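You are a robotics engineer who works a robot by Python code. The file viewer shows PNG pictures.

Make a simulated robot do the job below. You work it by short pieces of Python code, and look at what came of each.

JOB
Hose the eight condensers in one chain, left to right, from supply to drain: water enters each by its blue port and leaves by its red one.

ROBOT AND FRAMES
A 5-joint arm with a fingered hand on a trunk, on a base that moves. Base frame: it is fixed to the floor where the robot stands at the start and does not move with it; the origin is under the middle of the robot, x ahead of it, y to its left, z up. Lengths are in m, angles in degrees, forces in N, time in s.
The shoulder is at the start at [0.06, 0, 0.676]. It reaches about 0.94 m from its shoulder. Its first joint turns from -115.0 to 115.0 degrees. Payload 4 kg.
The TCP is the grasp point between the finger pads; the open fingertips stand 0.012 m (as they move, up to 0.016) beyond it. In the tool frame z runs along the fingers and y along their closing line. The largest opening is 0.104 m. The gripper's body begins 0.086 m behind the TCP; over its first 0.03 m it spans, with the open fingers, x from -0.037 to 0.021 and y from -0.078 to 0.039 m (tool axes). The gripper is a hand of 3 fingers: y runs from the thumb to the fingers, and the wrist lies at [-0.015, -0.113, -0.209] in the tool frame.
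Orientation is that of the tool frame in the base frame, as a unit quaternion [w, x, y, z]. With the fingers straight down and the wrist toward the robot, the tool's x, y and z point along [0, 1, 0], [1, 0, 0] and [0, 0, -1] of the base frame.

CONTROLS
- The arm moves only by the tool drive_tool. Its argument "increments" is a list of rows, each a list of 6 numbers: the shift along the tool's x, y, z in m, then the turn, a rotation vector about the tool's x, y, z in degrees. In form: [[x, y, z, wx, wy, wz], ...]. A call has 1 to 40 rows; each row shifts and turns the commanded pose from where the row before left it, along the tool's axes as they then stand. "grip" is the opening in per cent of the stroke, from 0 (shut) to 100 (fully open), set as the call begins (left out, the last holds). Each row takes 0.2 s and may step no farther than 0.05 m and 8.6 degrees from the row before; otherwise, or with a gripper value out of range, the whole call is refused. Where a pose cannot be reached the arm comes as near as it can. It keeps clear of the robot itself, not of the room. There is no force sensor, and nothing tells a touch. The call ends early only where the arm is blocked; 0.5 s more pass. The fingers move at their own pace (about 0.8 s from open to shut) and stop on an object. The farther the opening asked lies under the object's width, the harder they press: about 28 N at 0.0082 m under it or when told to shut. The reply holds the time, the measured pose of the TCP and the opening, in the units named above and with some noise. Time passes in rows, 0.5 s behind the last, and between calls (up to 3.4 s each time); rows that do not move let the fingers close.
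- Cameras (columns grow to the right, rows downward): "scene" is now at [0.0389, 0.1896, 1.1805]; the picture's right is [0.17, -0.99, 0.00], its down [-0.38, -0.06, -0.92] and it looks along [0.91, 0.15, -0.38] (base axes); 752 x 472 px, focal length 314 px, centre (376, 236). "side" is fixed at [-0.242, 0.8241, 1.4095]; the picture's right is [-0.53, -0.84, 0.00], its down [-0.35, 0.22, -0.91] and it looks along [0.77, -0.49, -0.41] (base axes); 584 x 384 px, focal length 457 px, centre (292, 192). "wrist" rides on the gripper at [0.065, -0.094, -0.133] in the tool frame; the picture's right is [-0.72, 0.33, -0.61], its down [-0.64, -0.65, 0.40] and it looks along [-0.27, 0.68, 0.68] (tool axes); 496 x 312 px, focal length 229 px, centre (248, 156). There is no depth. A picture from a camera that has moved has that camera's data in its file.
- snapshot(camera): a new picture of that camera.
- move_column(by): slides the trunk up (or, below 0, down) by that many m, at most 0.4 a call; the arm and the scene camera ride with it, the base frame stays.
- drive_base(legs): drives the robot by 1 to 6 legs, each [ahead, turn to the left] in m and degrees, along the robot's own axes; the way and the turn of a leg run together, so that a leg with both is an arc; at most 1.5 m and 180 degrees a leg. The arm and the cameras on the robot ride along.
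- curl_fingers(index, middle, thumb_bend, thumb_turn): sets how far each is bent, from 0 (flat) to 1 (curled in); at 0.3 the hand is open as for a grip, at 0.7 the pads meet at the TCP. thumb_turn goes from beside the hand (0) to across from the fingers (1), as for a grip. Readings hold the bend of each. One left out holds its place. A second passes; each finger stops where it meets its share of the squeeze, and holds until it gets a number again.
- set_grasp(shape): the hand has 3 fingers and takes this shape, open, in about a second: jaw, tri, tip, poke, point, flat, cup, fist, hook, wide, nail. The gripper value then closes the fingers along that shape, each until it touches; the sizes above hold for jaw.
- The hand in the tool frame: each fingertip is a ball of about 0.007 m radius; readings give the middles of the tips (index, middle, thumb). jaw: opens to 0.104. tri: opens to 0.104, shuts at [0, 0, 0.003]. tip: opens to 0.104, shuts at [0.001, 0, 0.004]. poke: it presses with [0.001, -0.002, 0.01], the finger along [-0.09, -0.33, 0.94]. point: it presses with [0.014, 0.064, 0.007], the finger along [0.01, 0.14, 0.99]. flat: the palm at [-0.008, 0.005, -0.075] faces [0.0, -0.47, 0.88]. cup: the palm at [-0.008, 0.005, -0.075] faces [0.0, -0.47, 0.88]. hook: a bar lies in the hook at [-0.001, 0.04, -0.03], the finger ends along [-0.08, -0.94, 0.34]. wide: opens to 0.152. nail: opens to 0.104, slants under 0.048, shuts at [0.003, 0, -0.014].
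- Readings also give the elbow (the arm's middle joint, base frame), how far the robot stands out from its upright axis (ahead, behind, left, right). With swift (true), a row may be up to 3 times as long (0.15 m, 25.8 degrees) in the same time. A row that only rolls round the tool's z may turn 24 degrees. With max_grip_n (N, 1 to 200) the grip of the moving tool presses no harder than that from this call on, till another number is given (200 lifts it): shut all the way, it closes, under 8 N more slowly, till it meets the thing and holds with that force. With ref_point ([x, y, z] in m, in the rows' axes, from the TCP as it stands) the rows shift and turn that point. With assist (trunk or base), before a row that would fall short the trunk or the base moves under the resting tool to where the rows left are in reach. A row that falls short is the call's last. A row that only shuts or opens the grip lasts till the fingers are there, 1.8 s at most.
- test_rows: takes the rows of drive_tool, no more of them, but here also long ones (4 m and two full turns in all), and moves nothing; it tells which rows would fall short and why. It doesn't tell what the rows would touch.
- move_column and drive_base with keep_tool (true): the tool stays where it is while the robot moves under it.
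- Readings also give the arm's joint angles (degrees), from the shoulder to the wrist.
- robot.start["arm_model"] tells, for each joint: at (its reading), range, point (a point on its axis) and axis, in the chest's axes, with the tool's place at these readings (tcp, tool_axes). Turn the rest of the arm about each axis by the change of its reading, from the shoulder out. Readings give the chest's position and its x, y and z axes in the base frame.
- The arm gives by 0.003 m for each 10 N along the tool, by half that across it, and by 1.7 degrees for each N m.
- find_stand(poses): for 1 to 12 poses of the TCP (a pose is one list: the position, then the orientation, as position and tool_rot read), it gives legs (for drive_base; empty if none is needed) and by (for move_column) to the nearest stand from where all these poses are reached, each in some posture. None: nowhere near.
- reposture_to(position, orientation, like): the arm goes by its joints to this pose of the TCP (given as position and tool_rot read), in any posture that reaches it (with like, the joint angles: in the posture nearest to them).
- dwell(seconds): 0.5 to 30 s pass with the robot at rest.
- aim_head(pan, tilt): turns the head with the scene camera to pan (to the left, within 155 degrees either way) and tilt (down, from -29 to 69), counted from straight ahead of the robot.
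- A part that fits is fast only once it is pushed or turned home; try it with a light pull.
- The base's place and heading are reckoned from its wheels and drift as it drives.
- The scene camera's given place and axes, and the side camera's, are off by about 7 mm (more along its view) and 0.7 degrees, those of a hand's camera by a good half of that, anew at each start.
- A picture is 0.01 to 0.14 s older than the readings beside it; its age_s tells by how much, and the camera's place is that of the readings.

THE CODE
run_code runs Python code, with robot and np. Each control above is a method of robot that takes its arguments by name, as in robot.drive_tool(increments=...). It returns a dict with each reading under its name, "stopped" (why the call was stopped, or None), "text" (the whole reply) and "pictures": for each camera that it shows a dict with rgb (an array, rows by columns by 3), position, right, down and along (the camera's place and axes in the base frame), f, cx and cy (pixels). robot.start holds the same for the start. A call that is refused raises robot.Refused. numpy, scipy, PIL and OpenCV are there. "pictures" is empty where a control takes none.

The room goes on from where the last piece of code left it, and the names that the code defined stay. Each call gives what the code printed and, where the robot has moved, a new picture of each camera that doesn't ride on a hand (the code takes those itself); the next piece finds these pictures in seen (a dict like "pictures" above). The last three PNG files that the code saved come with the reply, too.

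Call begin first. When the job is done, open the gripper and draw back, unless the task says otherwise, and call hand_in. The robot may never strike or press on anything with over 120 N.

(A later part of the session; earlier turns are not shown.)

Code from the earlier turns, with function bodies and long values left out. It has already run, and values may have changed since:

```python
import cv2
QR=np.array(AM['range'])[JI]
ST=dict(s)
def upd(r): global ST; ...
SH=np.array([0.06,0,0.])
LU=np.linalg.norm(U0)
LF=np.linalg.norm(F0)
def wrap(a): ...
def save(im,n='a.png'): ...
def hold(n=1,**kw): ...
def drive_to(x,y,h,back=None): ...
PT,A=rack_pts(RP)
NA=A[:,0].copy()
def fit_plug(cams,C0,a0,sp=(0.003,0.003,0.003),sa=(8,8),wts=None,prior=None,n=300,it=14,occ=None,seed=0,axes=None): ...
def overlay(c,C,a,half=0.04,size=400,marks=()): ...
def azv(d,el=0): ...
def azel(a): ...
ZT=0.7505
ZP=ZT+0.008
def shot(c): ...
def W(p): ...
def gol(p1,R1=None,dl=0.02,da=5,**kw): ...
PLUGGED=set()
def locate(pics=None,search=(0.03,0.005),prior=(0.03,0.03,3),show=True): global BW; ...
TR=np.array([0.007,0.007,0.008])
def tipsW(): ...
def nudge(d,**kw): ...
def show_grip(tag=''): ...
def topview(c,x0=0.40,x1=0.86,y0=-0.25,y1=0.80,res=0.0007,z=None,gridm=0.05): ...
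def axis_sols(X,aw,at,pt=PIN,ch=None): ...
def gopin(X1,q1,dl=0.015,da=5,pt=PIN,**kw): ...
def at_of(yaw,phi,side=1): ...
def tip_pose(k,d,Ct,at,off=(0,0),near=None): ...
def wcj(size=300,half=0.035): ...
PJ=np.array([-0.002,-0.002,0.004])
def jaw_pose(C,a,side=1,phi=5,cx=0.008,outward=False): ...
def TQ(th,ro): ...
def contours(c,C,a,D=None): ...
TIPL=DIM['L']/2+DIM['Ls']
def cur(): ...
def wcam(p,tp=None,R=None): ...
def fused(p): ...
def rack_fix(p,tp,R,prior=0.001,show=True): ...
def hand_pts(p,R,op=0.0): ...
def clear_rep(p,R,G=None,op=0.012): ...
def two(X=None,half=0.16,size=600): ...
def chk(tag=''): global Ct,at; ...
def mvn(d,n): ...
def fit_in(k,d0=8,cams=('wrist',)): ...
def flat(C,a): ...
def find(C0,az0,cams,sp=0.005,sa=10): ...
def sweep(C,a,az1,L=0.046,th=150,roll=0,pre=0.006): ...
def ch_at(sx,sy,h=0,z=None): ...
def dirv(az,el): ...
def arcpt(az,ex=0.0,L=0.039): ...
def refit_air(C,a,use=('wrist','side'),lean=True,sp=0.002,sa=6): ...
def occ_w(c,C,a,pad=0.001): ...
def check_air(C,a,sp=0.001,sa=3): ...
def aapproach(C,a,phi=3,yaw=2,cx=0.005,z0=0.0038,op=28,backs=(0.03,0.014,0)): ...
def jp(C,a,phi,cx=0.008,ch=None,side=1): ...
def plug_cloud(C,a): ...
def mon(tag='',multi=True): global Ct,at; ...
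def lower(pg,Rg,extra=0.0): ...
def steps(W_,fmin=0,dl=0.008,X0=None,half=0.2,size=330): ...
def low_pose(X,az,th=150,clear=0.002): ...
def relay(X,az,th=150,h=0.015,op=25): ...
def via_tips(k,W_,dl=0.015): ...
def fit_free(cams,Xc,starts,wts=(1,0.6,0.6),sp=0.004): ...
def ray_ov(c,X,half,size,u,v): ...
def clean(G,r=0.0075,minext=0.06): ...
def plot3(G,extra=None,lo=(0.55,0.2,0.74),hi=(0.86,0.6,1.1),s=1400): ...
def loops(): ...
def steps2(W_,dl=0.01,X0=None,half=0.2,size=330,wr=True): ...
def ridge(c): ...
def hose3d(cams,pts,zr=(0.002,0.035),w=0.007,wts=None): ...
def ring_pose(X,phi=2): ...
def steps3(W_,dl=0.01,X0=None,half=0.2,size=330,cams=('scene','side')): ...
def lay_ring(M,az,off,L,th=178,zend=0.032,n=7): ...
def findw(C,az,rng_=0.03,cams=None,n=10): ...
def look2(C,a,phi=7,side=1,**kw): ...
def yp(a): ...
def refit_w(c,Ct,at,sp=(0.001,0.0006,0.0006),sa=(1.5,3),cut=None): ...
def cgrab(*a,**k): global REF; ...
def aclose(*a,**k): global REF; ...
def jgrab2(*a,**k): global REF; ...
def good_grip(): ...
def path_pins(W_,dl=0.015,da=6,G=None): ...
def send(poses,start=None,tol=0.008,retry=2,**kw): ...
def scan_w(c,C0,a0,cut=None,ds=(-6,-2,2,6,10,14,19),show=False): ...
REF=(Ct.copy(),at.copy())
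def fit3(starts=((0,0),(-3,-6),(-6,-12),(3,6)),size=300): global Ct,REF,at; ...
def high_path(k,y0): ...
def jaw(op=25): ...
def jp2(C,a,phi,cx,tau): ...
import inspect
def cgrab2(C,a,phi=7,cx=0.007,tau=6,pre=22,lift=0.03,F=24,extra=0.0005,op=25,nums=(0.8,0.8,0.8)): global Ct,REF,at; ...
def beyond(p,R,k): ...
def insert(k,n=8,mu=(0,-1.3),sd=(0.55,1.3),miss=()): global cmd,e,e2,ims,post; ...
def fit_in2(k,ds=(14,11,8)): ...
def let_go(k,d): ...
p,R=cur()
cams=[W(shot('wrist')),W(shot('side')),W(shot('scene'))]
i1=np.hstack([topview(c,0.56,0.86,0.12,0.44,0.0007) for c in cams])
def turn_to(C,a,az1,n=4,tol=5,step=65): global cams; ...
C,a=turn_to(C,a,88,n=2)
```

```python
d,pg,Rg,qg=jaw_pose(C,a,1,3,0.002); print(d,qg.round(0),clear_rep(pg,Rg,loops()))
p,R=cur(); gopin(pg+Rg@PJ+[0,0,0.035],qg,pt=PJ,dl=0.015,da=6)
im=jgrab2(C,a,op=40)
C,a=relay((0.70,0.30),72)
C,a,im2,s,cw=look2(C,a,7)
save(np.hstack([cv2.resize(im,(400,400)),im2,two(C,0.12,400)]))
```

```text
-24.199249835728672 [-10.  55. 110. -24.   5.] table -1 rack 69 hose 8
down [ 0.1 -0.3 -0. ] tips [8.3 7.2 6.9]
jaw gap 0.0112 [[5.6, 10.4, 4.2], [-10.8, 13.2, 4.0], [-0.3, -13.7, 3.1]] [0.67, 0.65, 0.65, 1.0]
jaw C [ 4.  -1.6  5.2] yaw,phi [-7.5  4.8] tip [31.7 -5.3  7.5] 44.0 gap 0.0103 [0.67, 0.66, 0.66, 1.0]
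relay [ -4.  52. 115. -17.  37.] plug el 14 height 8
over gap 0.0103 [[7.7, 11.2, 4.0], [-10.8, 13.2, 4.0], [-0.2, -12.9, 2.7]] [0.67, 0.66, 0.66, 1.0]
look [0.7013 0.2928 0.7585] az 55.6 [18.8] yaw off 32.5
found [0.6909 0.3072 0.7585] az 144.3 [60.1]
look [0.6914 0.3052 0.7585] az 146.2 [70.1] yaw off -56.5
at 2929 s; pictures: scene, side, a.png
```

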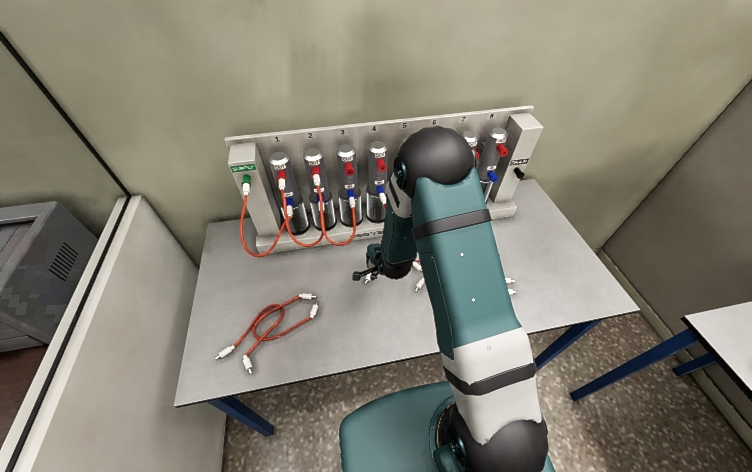

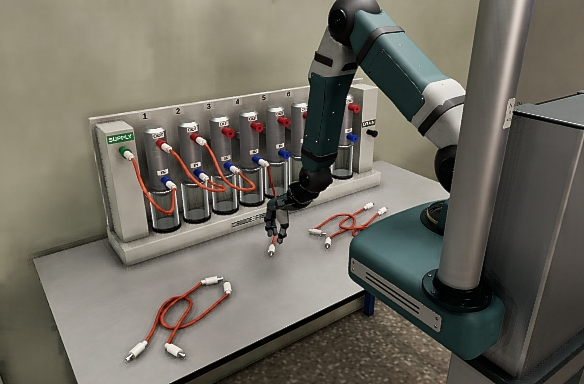

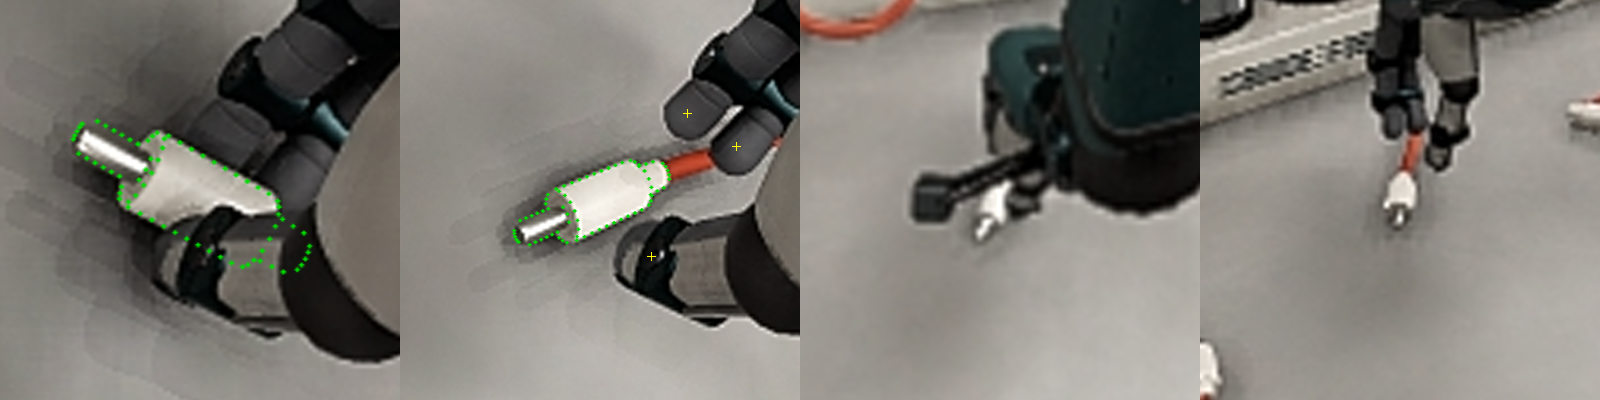

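```python
k='R3'
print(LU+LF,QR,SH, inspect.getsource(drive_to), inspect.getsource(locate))
Ct0=np.array([0.007,-0.008,0.0045]); 
for sx,sy in ((0.26,0.05),(0.26,-0.03),(0.27,-0.08),(0.27,-0.13)):
    for z in (1.14,1.2):
        ch=ch_at(sx,sy,10,z); out=[]
        for X,az in (((0.722,0.338),122),((0.745,0.35),112)):
            d,pg,Rg,qg=jp(np.array([*X,ZP]),azv(az),7,0.007,ch); out.append('%.0f %s'%(d,qg.round(0)))
        at0=at_of(-4,8); so=[o for o in axis_sols(PT[k]+NA*0.016,NA,at0,Ct0+at0*TIPL,ch) if o[3]>-20]
        print(sx,sy,z,out,[(o[2].round(0).tolist(),round(o[3])) for o in so])
```

```text
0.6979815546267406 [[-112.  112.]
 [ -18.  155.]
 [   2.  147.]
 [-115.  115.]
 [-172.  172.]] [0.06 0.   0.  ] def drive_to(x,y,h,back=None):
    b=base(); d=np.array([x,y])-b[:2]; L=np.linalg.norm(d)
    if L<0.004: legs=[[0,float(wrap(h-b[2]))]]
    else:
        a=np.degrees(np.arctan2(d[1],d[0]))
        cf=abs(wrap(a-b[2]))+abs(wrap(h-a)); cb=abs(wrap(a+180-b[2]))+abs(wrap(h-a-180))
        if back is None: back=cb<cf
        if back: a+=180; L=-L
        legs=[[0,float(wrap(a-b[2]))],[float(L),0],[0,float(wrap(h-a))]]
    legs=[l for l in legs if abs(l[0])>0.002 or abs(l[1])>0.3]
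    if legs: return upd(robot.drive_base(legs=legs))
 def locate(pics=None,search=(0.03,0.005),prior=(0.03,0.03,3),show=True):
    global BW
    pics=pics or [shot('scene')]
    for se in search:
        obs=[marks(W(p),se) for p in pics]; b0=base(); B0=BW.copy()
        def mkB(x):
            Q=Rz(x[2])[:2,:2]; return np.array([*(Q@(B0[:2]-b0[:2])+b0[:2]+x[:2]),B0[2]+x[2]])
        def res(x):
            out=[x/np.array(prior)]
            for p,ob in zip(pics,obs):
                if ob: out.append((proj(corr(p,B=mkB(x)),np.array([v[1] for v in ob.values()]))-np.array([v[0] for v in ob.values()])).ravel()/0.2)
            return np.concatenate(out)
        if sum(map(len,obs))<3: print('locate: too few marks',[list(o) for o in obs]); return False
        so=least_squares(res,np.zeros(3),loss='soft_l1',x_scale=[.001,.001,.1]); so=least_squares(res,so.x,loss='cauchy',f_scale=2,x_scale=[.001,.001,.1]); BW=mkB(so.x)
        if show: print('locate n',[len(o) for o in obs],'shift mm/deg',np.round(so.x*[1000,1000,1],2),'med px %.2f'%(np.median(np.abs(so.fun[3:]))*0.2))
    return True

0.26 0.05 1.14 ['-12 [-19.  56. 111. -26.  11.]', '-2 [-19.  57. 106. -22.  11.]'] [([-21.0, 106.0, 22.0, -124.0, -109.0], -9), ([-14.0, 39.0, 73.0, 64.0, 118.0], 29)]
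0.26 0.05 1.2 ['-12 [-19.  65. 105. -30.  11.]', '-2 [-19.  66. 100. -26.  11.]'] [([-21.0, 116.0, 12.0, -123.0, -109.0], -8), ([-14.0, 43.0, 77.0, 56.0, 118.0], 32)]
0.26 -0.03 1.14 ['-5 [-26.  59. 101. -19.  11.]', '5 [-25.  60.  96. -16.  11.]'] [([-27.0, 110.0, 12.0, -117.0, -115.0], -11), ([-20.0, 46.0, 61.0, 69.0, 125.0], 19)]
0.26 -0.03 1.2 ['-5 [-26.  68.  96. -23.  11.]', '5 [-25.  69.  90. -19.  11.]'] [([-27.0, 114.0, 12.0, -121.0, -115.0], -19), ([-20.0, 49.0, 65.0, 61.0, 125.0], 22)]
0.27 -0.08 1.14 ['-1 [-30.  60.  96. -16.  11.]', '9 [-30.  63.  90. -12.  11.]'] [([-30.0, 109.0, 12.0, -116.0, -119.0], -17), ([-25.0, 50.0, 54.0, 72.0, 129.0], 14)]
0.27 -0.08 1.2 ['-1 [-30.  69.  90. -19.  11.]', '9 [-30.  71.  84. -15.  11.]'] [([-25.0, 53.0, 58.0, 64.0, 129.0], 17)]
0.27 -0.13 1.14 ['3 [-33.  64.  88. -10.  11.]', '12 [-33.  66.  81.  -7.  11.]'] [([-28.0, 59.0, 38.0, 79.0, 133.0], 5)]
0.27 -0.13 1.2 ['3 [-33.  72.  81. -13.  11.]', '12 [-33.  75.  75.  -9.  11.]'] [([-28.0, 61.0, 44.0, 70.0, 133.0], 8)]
at 2929 s; pictures: none, as the robot has not moved
```

```python
C,a=turn_to(C,a,90,n=1,step=58)
C,a,im2,s,cw=look2(C,a,4)
d,pg,Rg,qg=jp2(C,a,5,0.006,6); print(d,qg.round(0),clear_rep(pg,Rg,loops()))
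save(np.hstack([im2,two(C,0.12,400)]))
```

```text
found [0.7204 0.3245 0.7585] az 124.9 [47.5, 44.1, 38.8]
look [0.7196 0.325  0.7585] az 124.0 [65.7] yaw off -28.9
-29.372439385417426 [ -8.  56. 114. -33.   7.] table -2 rack 74 hose 34
at 2943 s; pictures: scene, side, a.png
```

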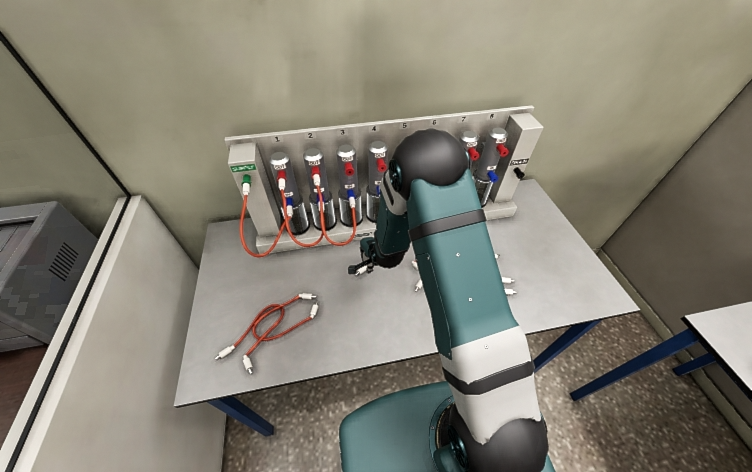

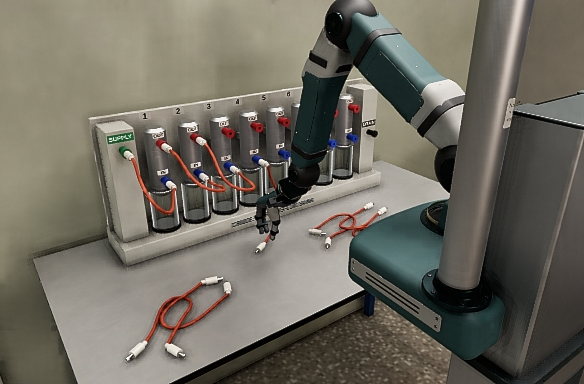

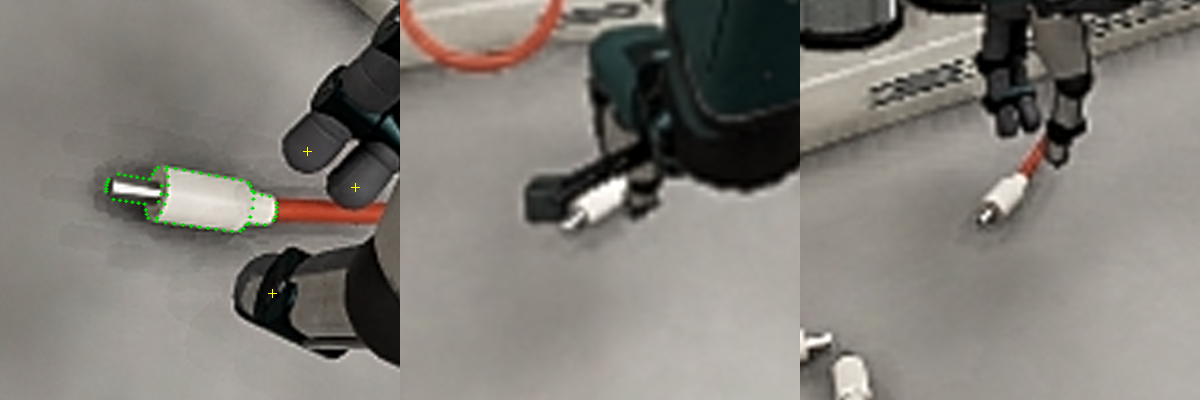

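```python
pg,Rg,ims=cgrab2(C,a,6,0.007,6,pre=18,op=36)
at=at_of(-4,6)
im1=fit3(starts=((0,0),(-4,-8),(4,8),(-8,0)))
upd(robot.dwell(seconds=5)); show_grip('later')
im2=fit3(starts=((0,0),(-3,-6),(3,6)))
save(np.hstack([np.vstack(ims),np.vstack([im1,im2])]))
```

```text
yaw off -30.7 [ -8.  56. 114. -34.   9.] table -2 rack 74
down [ 0.7 -0.6  1.4] tips [13.1 10.9  8.2]
curl gap 0.0089 [[6.3, 8.5, 1.8], [-11.8, 8.6, 0.6], [2.3, -14.8, 3.6]] [0.7, 0.71, 0.67, 1.0]
up gap 0.0092 [[5.6, 9.1, 1.6], [-11.8, 8.6, 0.6], [2.3, -14.8, 3.6]] [0.7, 0.71, 0.67, 1.0]
grab C [ 8.3 -4.7  5.5] yaw,phi [-1.4  4.5] tip [36.2 -5.4  7.7] 38.0 gap 0.0092 [0.7, 0.71, 0.67, 1.0]
in hand [ 8.4 -4.4  6. ] yaw -6.5 phi 0.4 beta -3.5 [40.4, 15.2, 22.6] gap 0.0092 [53, 56, 49, 54]
later gap 0.0092 [[5.6, 9.1, 1.6], [-11.8, 8.6, 0.6], [2.3, -14.8, 3.6]] [0.7, 0.71, 0.67, 1.0]
in hand [ 8.7 -4.   6.7] yaw -9.2 phi -4.3 beta -8.9 [39.9, 15.4, 24.1] gap 0.0092 [54, 57, 55]
at 2957 s; pictures: scene, side, a.png
```

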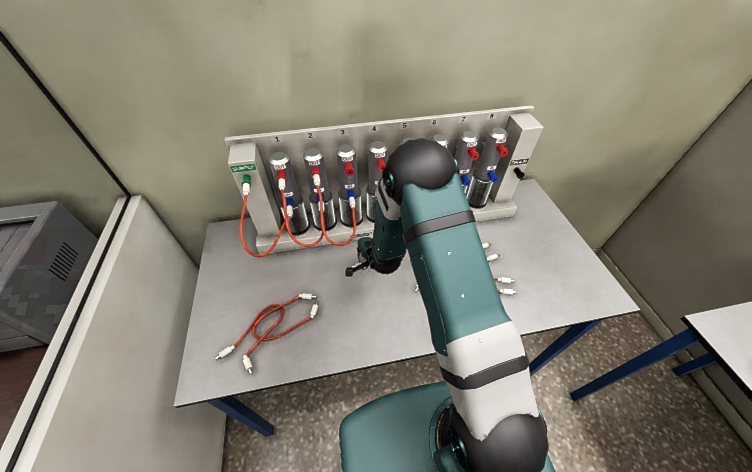

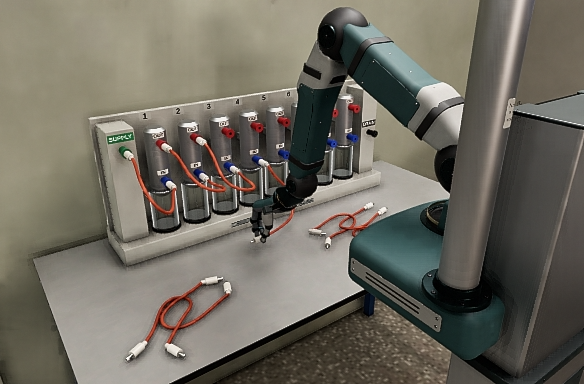

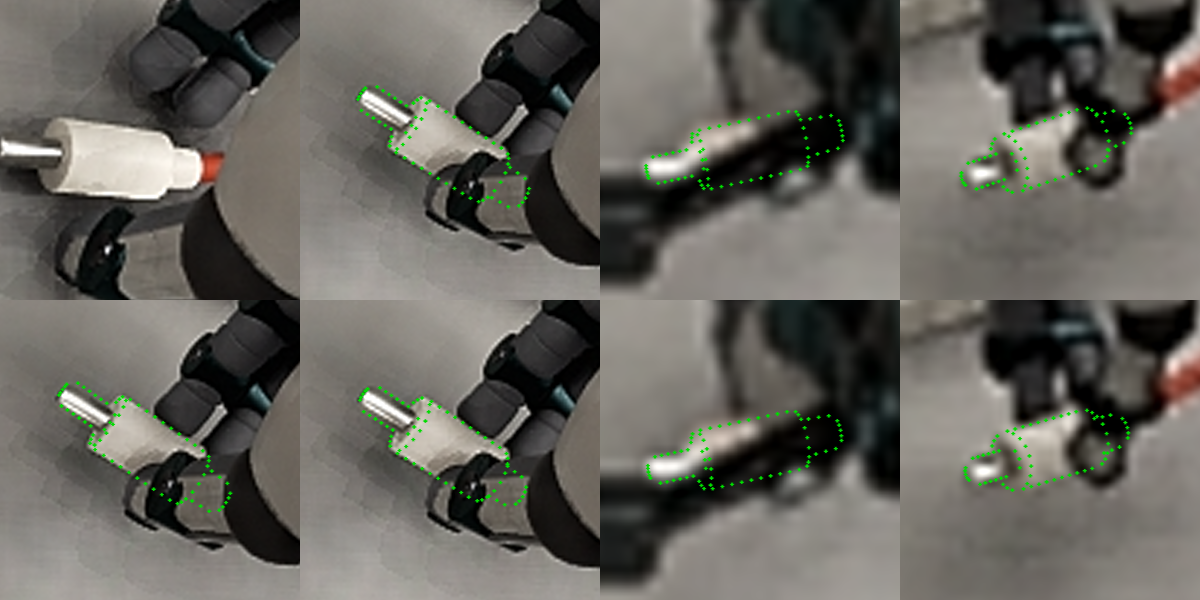

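```python
Ct=np.array([0.0084,-0.0044,0.006]); at=at_of(-5,2)
W_=[((0.68,0.285,0.80),142,10),((0.635,0.26,0.86),150,25),((0.62,0.26,0.94),155,45),((0.63,0.27,1.02),155,60),((0.67,0.29,1.06),155,65)]
P=path_pins(W_,G=loops())
save(steps2(W_,dl=0.012,X0=(0.70,0.28,0.92),half=0.22,size=330))
```

```text
clear 31
[0.68  0.285 0.8  ] gap 0.0092 [[9.0, 2.0], [9.0, 1.0], [-14.0, 4.0]]
[0.635 0.26  0.86 ] gap 0.0091 [[9.0, 2.0], [9.0, 1.0], [-14.0, 4.0]]
[0.62 0.26 0.94] gap 0.0084 [[9.0, 2.0], [9.0, 1.0], [-14.0, 4.0]]
[0.63 0.27 1.02] gap 0.0083 [[9.0, 2.0], [9.0, 1.0], [-14.0, 4.0]]
[0.67 0.29 1.06] gap 0.0083 [[9.0, 2.0], [9.0, 1.0], [-14.0, 4.0]]
at 2965 s; pictures: scene, side, a.png
```

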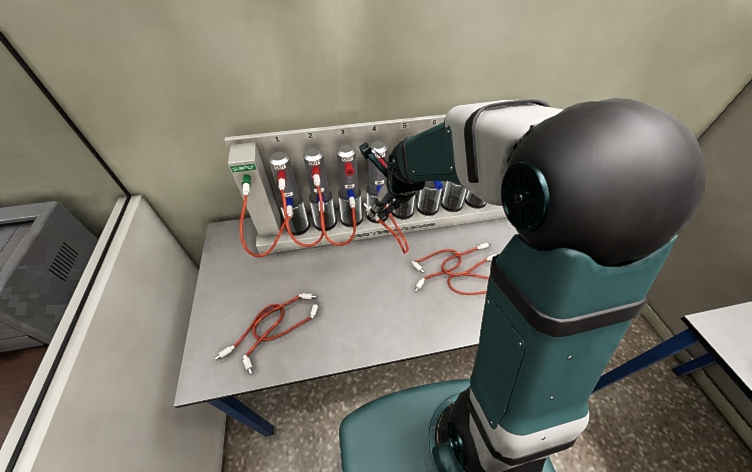

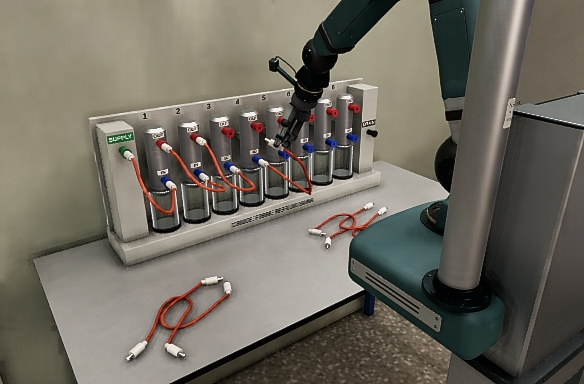

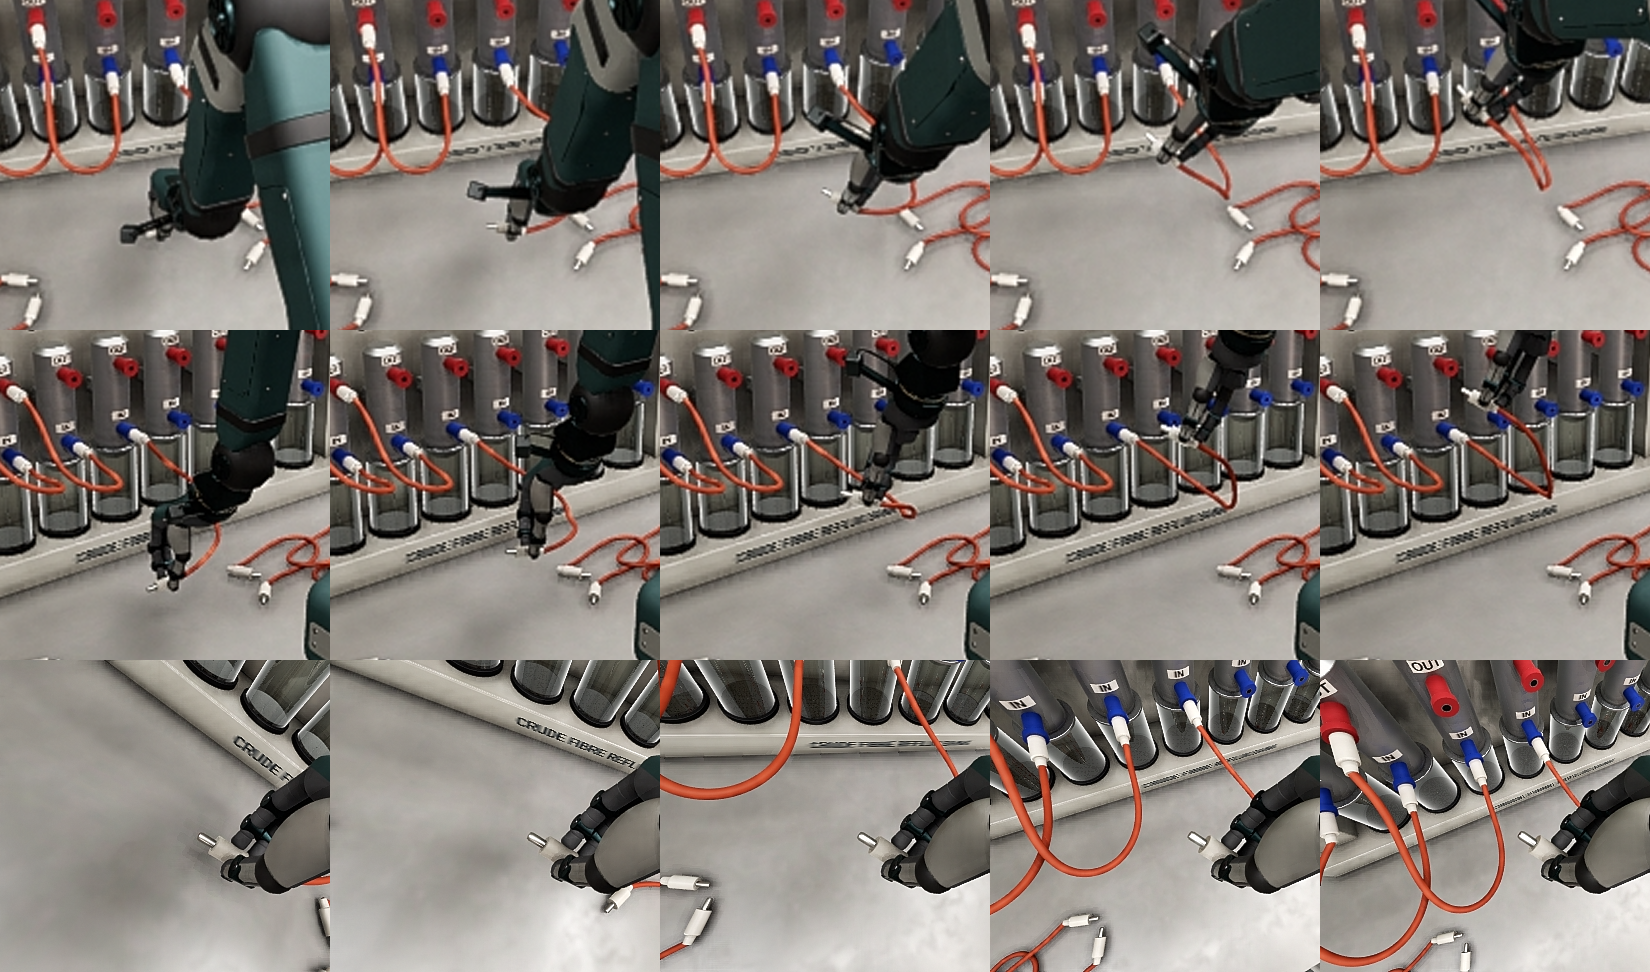

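```python
im=fit3(starts=((0,0),(-3,-8),(-6,-16),(-6,-24),(0,-16)),size=400); save(im); show_grip()
for d in (0.05,0.014,-0.014):
    o=tip_pose(k,d,Ct,at,near=np.array([-10,30,70,70,95]))
    print(d,None if o is None else (o[2].round(0),round(o[2][1:4].sum()),round(o[3]),((hand_pts(o[0],o[1])[66]-PT[k])@A*1000).round(0)))
```

```text
in hand [ 8.7 -4.   6.5] yaw -4.7 phi -0.1 beta -2.9 [43.2, 47.6, 54.7] gap 0.0083 [85, 85, 79, 65, 81]
 gap 0.0083 [[5.6, 9.1, 1.6], [-11.8, 8.6, 0.6], [2.1, -14.3, 3.7]] [0.7, 0.71, 0.67, 1.0]
0.05 (array([-6., 35., 78., 69., 99.]), 183, 34, array([ -9., -12., 173.]))
0.014 (array([-6., 42., 67., 74., 99.]), 183, 23, array([ 27., -12., 173.]))
-0.014 (array([-6., 48., 56., 79., 99.]), 183, 15, array([ 55., -12., 173.]))
at 2965 s; pictures: a.png
```

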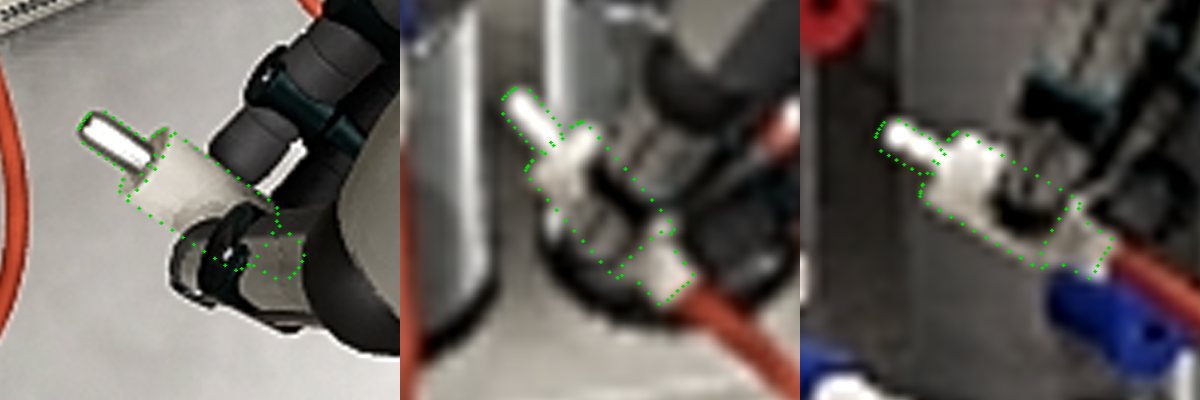

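```python
def let_go(k,d):
    hold(2,grip=30); hold(1); mvn([-12,-6,12],3); mvn([-10,-12,8],2); hold(1)
    Cw,aw,im=fit_in(k,d,('wrist',)); dep=(Cw+aw*TIPL-PT[k])@NA*1000
    return dep,im
via_tips(k,[(0.05,-0.005,0.004),(0.014,0,0)]); show_grip('at port')
done,im=insert(k,n=5,mu=(-0.1,-0.9),sd=(0.6,1.2))
save(im)
```

```text
at port gap 0.0081 [[5.6, 9.1, 1.6], [-11.1, 7.3, 0.5], [2.1, -14.3, 3.7]] [0.7, 0.71, 0.67, 1.0]
peck (np.float64(-0.2), np.float64(-1.0)) from [-3.  -0.3 -0.9] rigid [ 1.9 -0.6  0.1] seen [ 1.9 -0.4  0.3] [-0.3  0.3] 43.6 0.0081
entered True
start rigid [ 1.7 -0.6  0.1] seen [ 1.8 -0.4  0.3] [-0.3  0.5] 45.9 0.0081
cmd 4.3 rigid [ 3.4 -0.5 -0.3] seen [ 3.1 -0.1  0.3] [-0.2  0.8] 43.7 0.0081
cmd 6.8 rigid [ 6.2 -1.2 -0.6] seen [ 4.7 -0.4  4.4] [-3.2  7.9] 27.1 0.0
at 2972 s; pictures: scene, side, a.png
```

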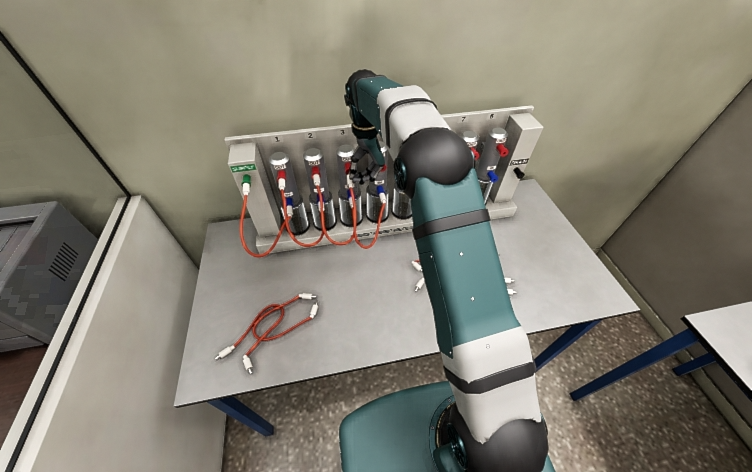

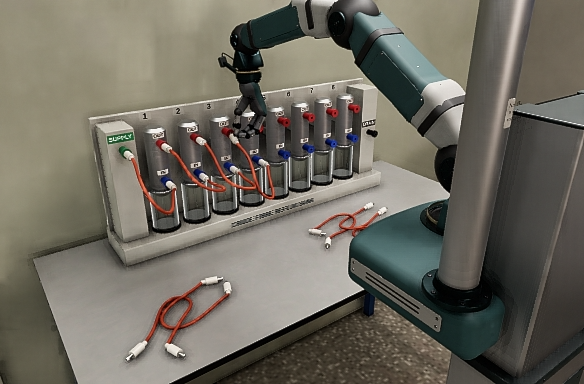

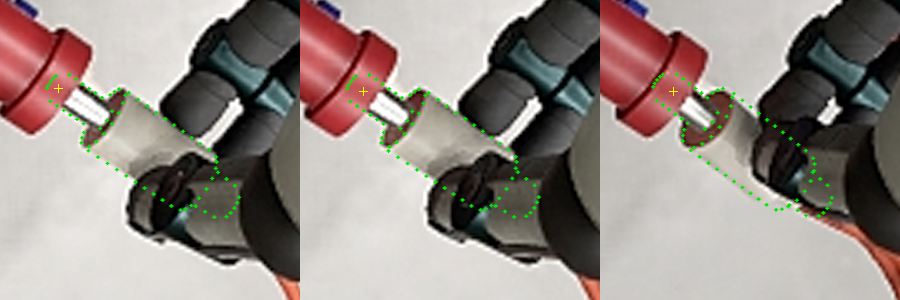

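```python
show_grip()
mvn([-2,0,12],3); hold(2,grip=34); hold(1); mvn([-10,-8,4],2); hold(1)
cams=[W(shot('wrist')),W(shot('side')),W(shot('scene'))]
p=shot('wrist'); tp,R=fused(p); tp=rack_fix(p,tp,R,0.002,False); cams[0]=wcam(p,tp,R)
def fit_hang(k,cams,starts=((4.5,0,8),(4.5,0,15),(3,5,15),(6,0,4))):
    out=[]
    for d0,ya,el in starts:
        a0=A@dirv(ya,el); C0=PT[k]+a0*(d0/1000-TIPL)
        occ=[1.0*((contours(c,C0[None],a0[None])[0][0]-PT[k])@NA<-0.003) for c in cams]
        def pr(C,a):
            t=((PT[k]-C)@NA)/(a@NA); return 0.5*(np.linalg.norm(C+a*t[:,None]-PT[k],axis=1)/0.0006)**2
        r=fit_plug(cams,C0,a0,sp=(0.0015,0.001,0.001),sa=(3,4),occ=occ,wts=[1,0.6,0.4][:len(cams)],prior=pr)
        print(((r[0]+r[1]*TIPL-PT[k])@A*1000).round(1),azel(A.T@r[1]),r[2]); out.append(r)
    return max(out,key=lambda r:np.dot(r[2],[1,0.6,0.4][:len(cams)]))
C,a,s=fit_hang(k,cams)
save(np.vstack([np.hstack([overlay(c,C,None,0.04,400) for c in cams]),np.hstack([overlay(c,C,a,0.04,400) for c in cams])]))
```

```text
gap 0.0 [[6.1, 4.5, 0.8], [-10.7, 2.6, -1.5], [0.5, -3.5, 1.1]] [0.72, 0.73, 0.74, 1.0]
[ 0.6 -0.8  0.1] [-3.9  8.8] [16.4, -4.4, 14.9]
[ 1.1 -0.1  0.5] [-1.8 16.8] [13.4, -4.6, 19.5]
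[1.2 0.3 0.4] [ 0.6 16.7] [11.2, -4.8, 19.4]
[ 0.4 -0.2  0.1] [-1.8  4.2] [16.7, -4.8, 10.2]
at 2977 s; pictures: scene, side, a.png
```

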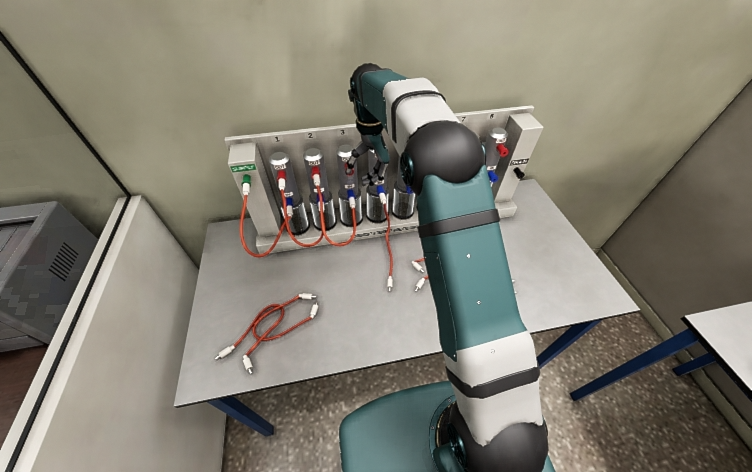

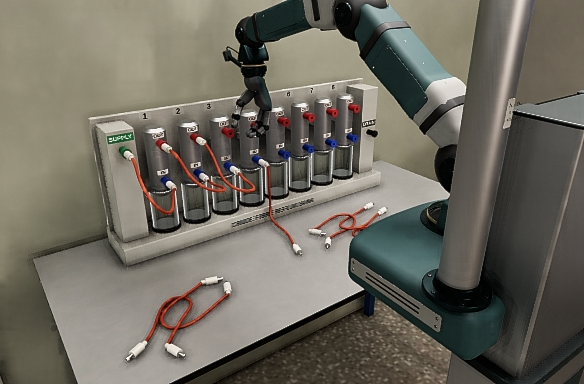

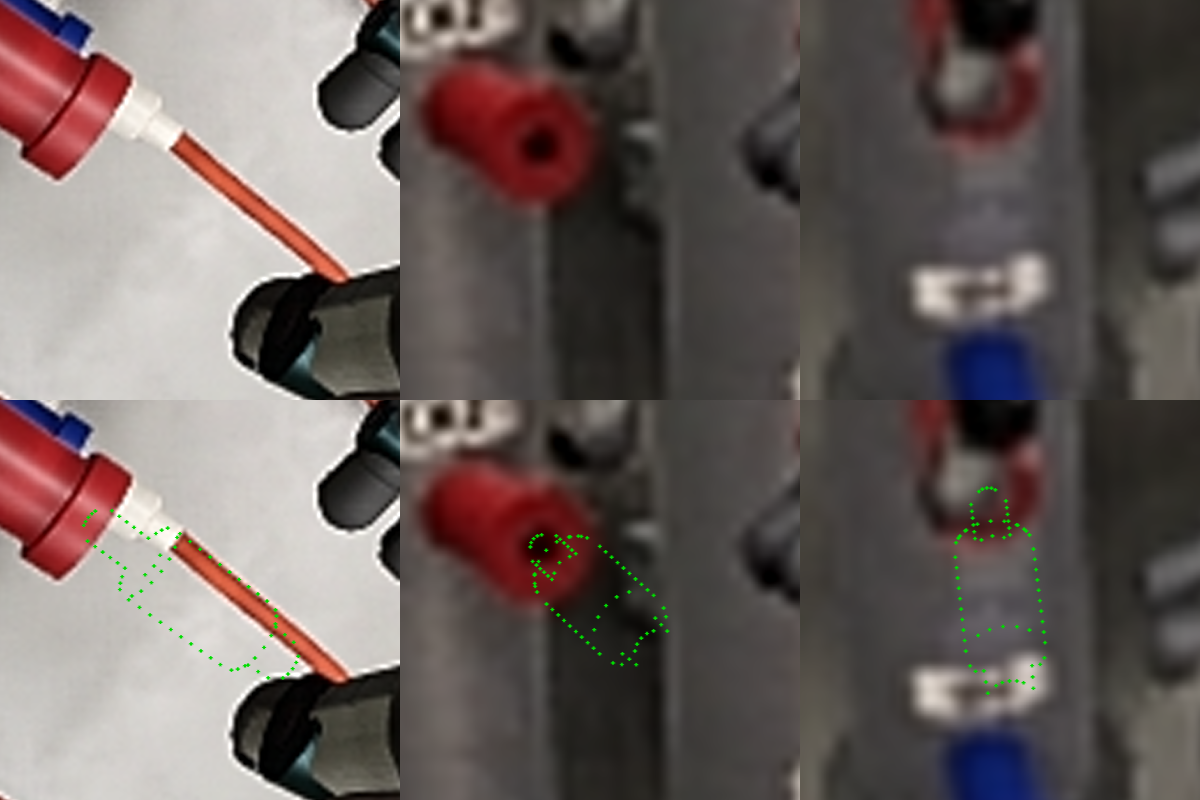

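```python
mvn([-30,-5,20],3)
gopin([0.68,0.22,1.08],TQ(160,55),pt=PJ,dl=0.025,da=7)
gopin([0.61,0.17,0.97],TQ(150,25),pt=PJ,dl=0.025,da=7)
gopin([0.62,0.19,0.86],TQ(142,5),pt=PJ,dl=0.02,da=7); hold(1)
cams=[W(shot('wrist')),W(shot('side')),W(shot('scene'))]
C,a,s=fit_free(cams,np.array([0.65,0.245,ZP+0.002]),[(180,0),(180,-15),(170,-8)])
i0=np.hstack([overlay(c,C,a,0.06,400) for c in cams])
save(np.vstack([i0,cv2.resize(np.hstack([topview(c,0.56,0.86,0.12,0.42,0.00075) for c in cams]),(1200,400))]))
```

```text
[0.6639 0.247  0.7682] [-178.5    4.7] [4.6, 1.2, 15.9]
[0.6619 0.2476 0.7678] [-179.3   -4.8] [4.4, 1.3, 14.2]
[0.6687 0.2501 0.7684] [158.7  -8.2] [8.8, 0.6, 19.4]
at 2987 s; pictures: scene, side, a.png
```

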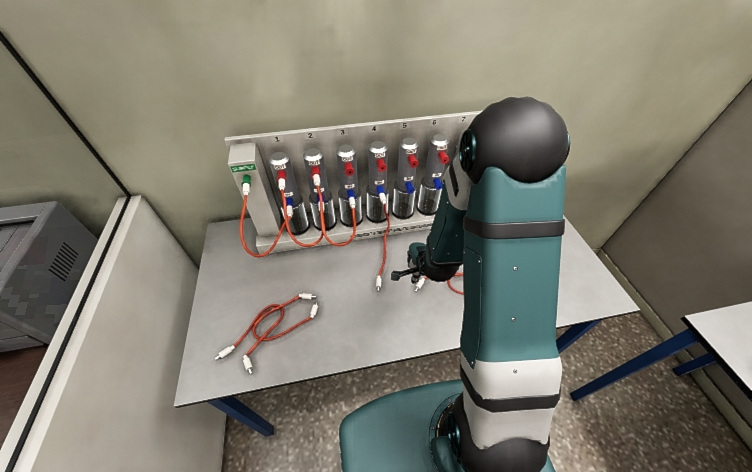

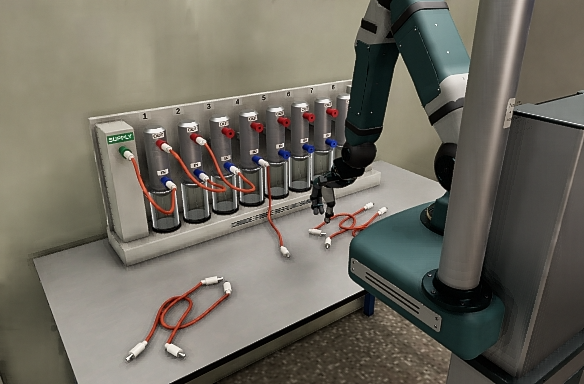

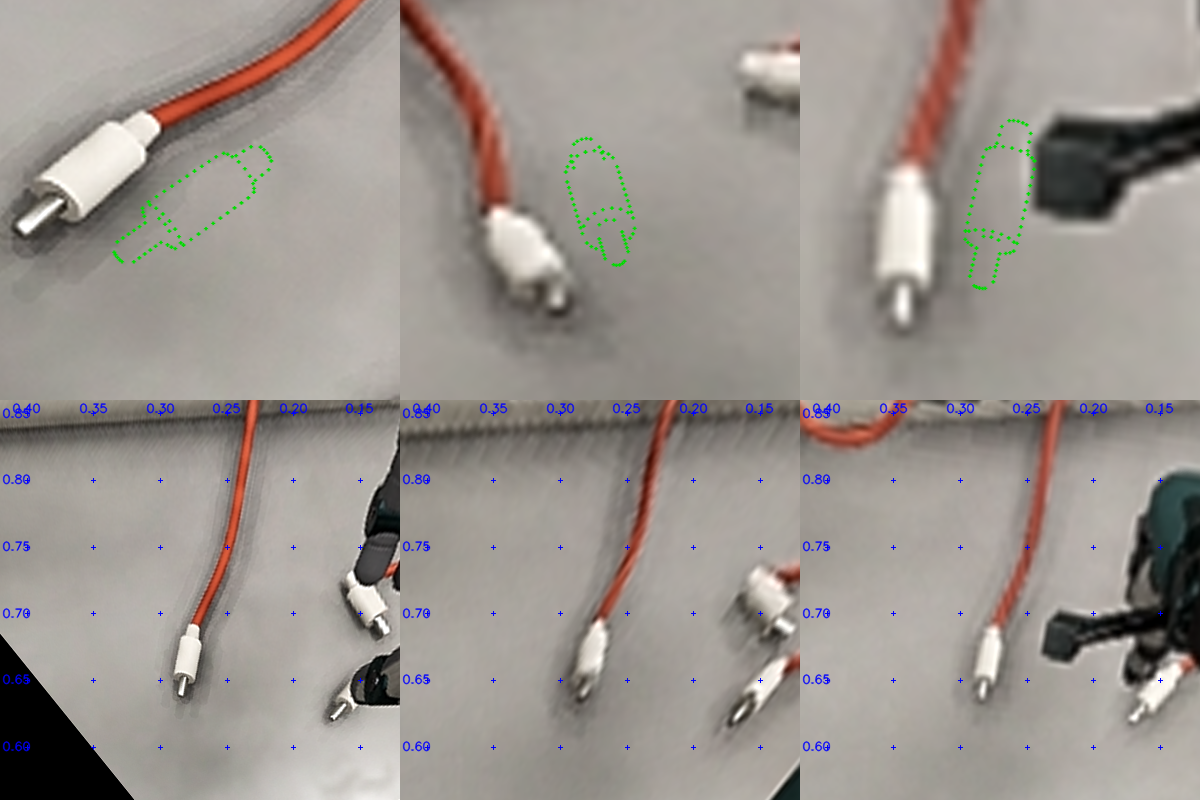

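```python
def settle(pg,Rg,maxd=0.006,step=0.001):
    """sink until the measured height stops following"""
    hs=[]; z0=cur()[0][2]; cm=0
    for i in range(int(maxd/step)):
        low=((tipsW()[:,2]-TR-ZT)*1000).min()
        if low<-0.3: break
        d=min(max(low/1000+0.0003,0.0006),0.002); nudge([0,0,-d]); cm+=d
        hs.append((round(cm*1000,1),round((z0-cur()[0][2])*1000,1)))
        if cm-(z0-cur()[0][2])>0.0009 or cm>maxd: break
    print('settle',hs,'tips',((tipsW()[:,2]-TR-ZT)*1000).round(1))
def cgrab3(C,a,phi=7,cx=0.007,tau=1,pre=20,lift=0.03,F=24,F0=6,op=25,up=0.001):
    global Ct,at,REF
    REF=None
    d,pg,Rg,qg=jp2(C,a,phi,cx,tau); print('yaw off %.1f'%d,qg.round(0),clear_rep(pg,Rg))
    hold(1,grip=op); gol(pg+[0,0,0.025],Rg); lower(pg+[0,0,up],Rg,0.0); ims=[wcj()]
    hold(1,grip=pre,max_grip_n=F0)
    upd(robot.curl_fingers(index=0.8,middle=0.8,thumb_bend=0.8)); show_grip('light')
    settle(pg,Rg); show_grip('low')
    hold(1,max_grip_n=F); upd(robot.curl_fingers(index=0.8,middle=0.8,thumb_bend=0.8)); show_grip('curl')
    if lift and ST['finger_gap']>0.003: gol(pg+[0,0,lift],Rg,dl=0.008); hold(1); show_grip('up')
    T=np.array(ST['fingertips']); Ct=np.array([cx+0.001,(T[0,1]+T[2,1])/2,0.004]); at=at_of(-2,phi,1)
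    ims.append(chk('grab'))
    return pg,Rg,ims
C,a=find((0.665,0.28),170,cams); C,a=flat(C,a)
C,a=turn_to(C,a,90,n=2,step=58)
C,a,im2,s,cw=look2(C,a,4); save(np.hstack([im2,two(C,0.12,400)]))
```

```text
plug [0.6651 0.2792 0.7602] [170.1   4.9] [64.3, 45.8, 58.7]
found [0.688  0.3079 0.7585] az 144.7 [67.9, 32.7, 33.2]
found [0.7173 0.3313 0.7585] az 126.5 [69.2, 50.1, 37.6]
look [0.7182 0.3319 0.7585] az 126.7 [67.9] yaw off -30.8
at 3014 s; pictures: scene, side, a.png
```

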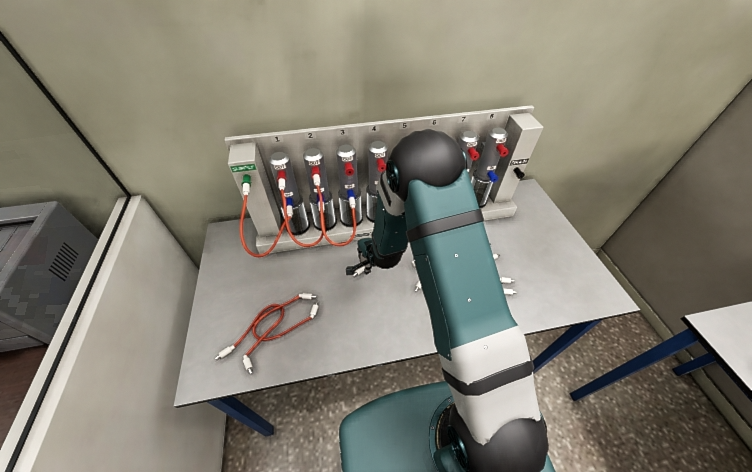

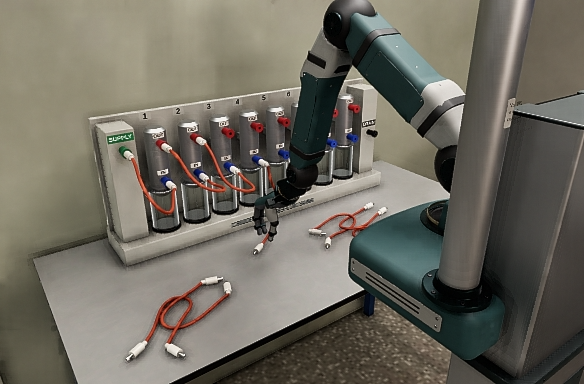

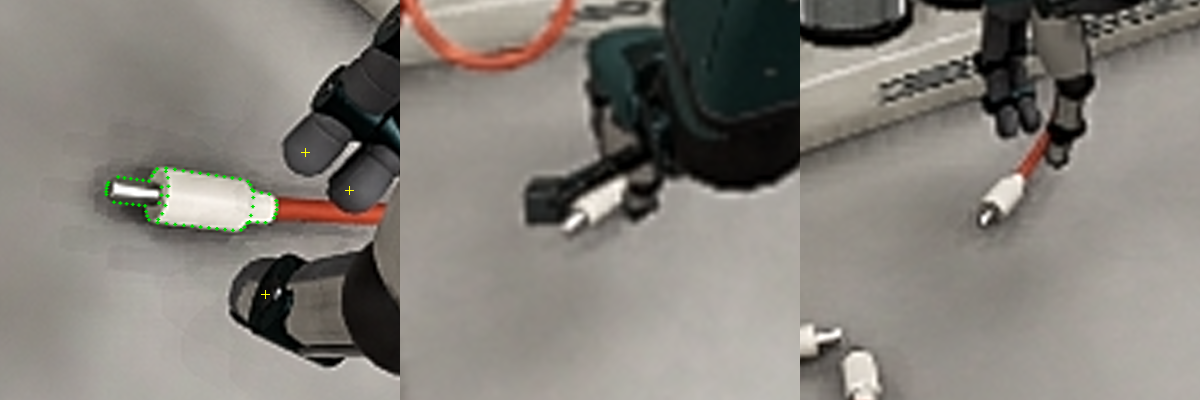

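```python
pg,Rg,ims=cgrab3(C,a,5,0.007,1,pre=19,op=36)
im1=fit3(starts=((0,0),(-4,-8),(4,8)))
upd(robot.dwell(seconds=5)); show_grip('later')
save(np.hstack(ims+[im1]))
```

```text
yaw off -32.1 [ -9.  55. 111. -25.   8.] table -1 rack 71
down [-0.7 -0.9  0.4] tips [10.7  8.1  9.6]
light gap 0.0099 [[6.1, 12.0, 2.2], [-11.0, 13.4, 1.6], [0.4, -11.8, 2.0]] [0.68, 0.67, 0.64, 1.0]
settle [(2.0, np.float64(0.6))] tips [4.7 3.4 2.5]
low gap 0.0099 [[6.2, 12.5, 1.8], [-11.0, 13.4, 1.6], [0.4, -11.8, 2.0]] [0.68, 0.67, 0.64, 1.0]
curl gap 0.0085 [[6.5, 8.3, 0.0], [-11.0, 8.5, 0.2], [1.0, -13.8, 3.4]] [0.71, 0.71, 0.69, 1.0]
up gap 0.0 [[6.5, 6.0, 0.6], [-11.3, 3.1, -3.4], [0.9, -1.3, 0.6]] [0.71, 0.73, 0.72, 1.0]
grab C [8.9 2.3 4.6] yaw,phi [-2.6  6.4] tip [36.8  1.1  7.7] 8.1 gap 0.0 [0.71, 0.73, 0.72, 1.0]
in hand [9.9 2.1 3.8] yaw -8.4 phi -2.2 beta -6.8 [8.9, 2.0, 3.9] gap 0.0 [10, 11, 8]
later gap 0.0 [[6.5, 6.0, 0.6], [-11.3, 3.1, -3.4], [0.9, -1.3, 0.6]] [0.71, 0.73, 0.72, 1.0]
at 3028 s; pictures: scene, side, a.png
```

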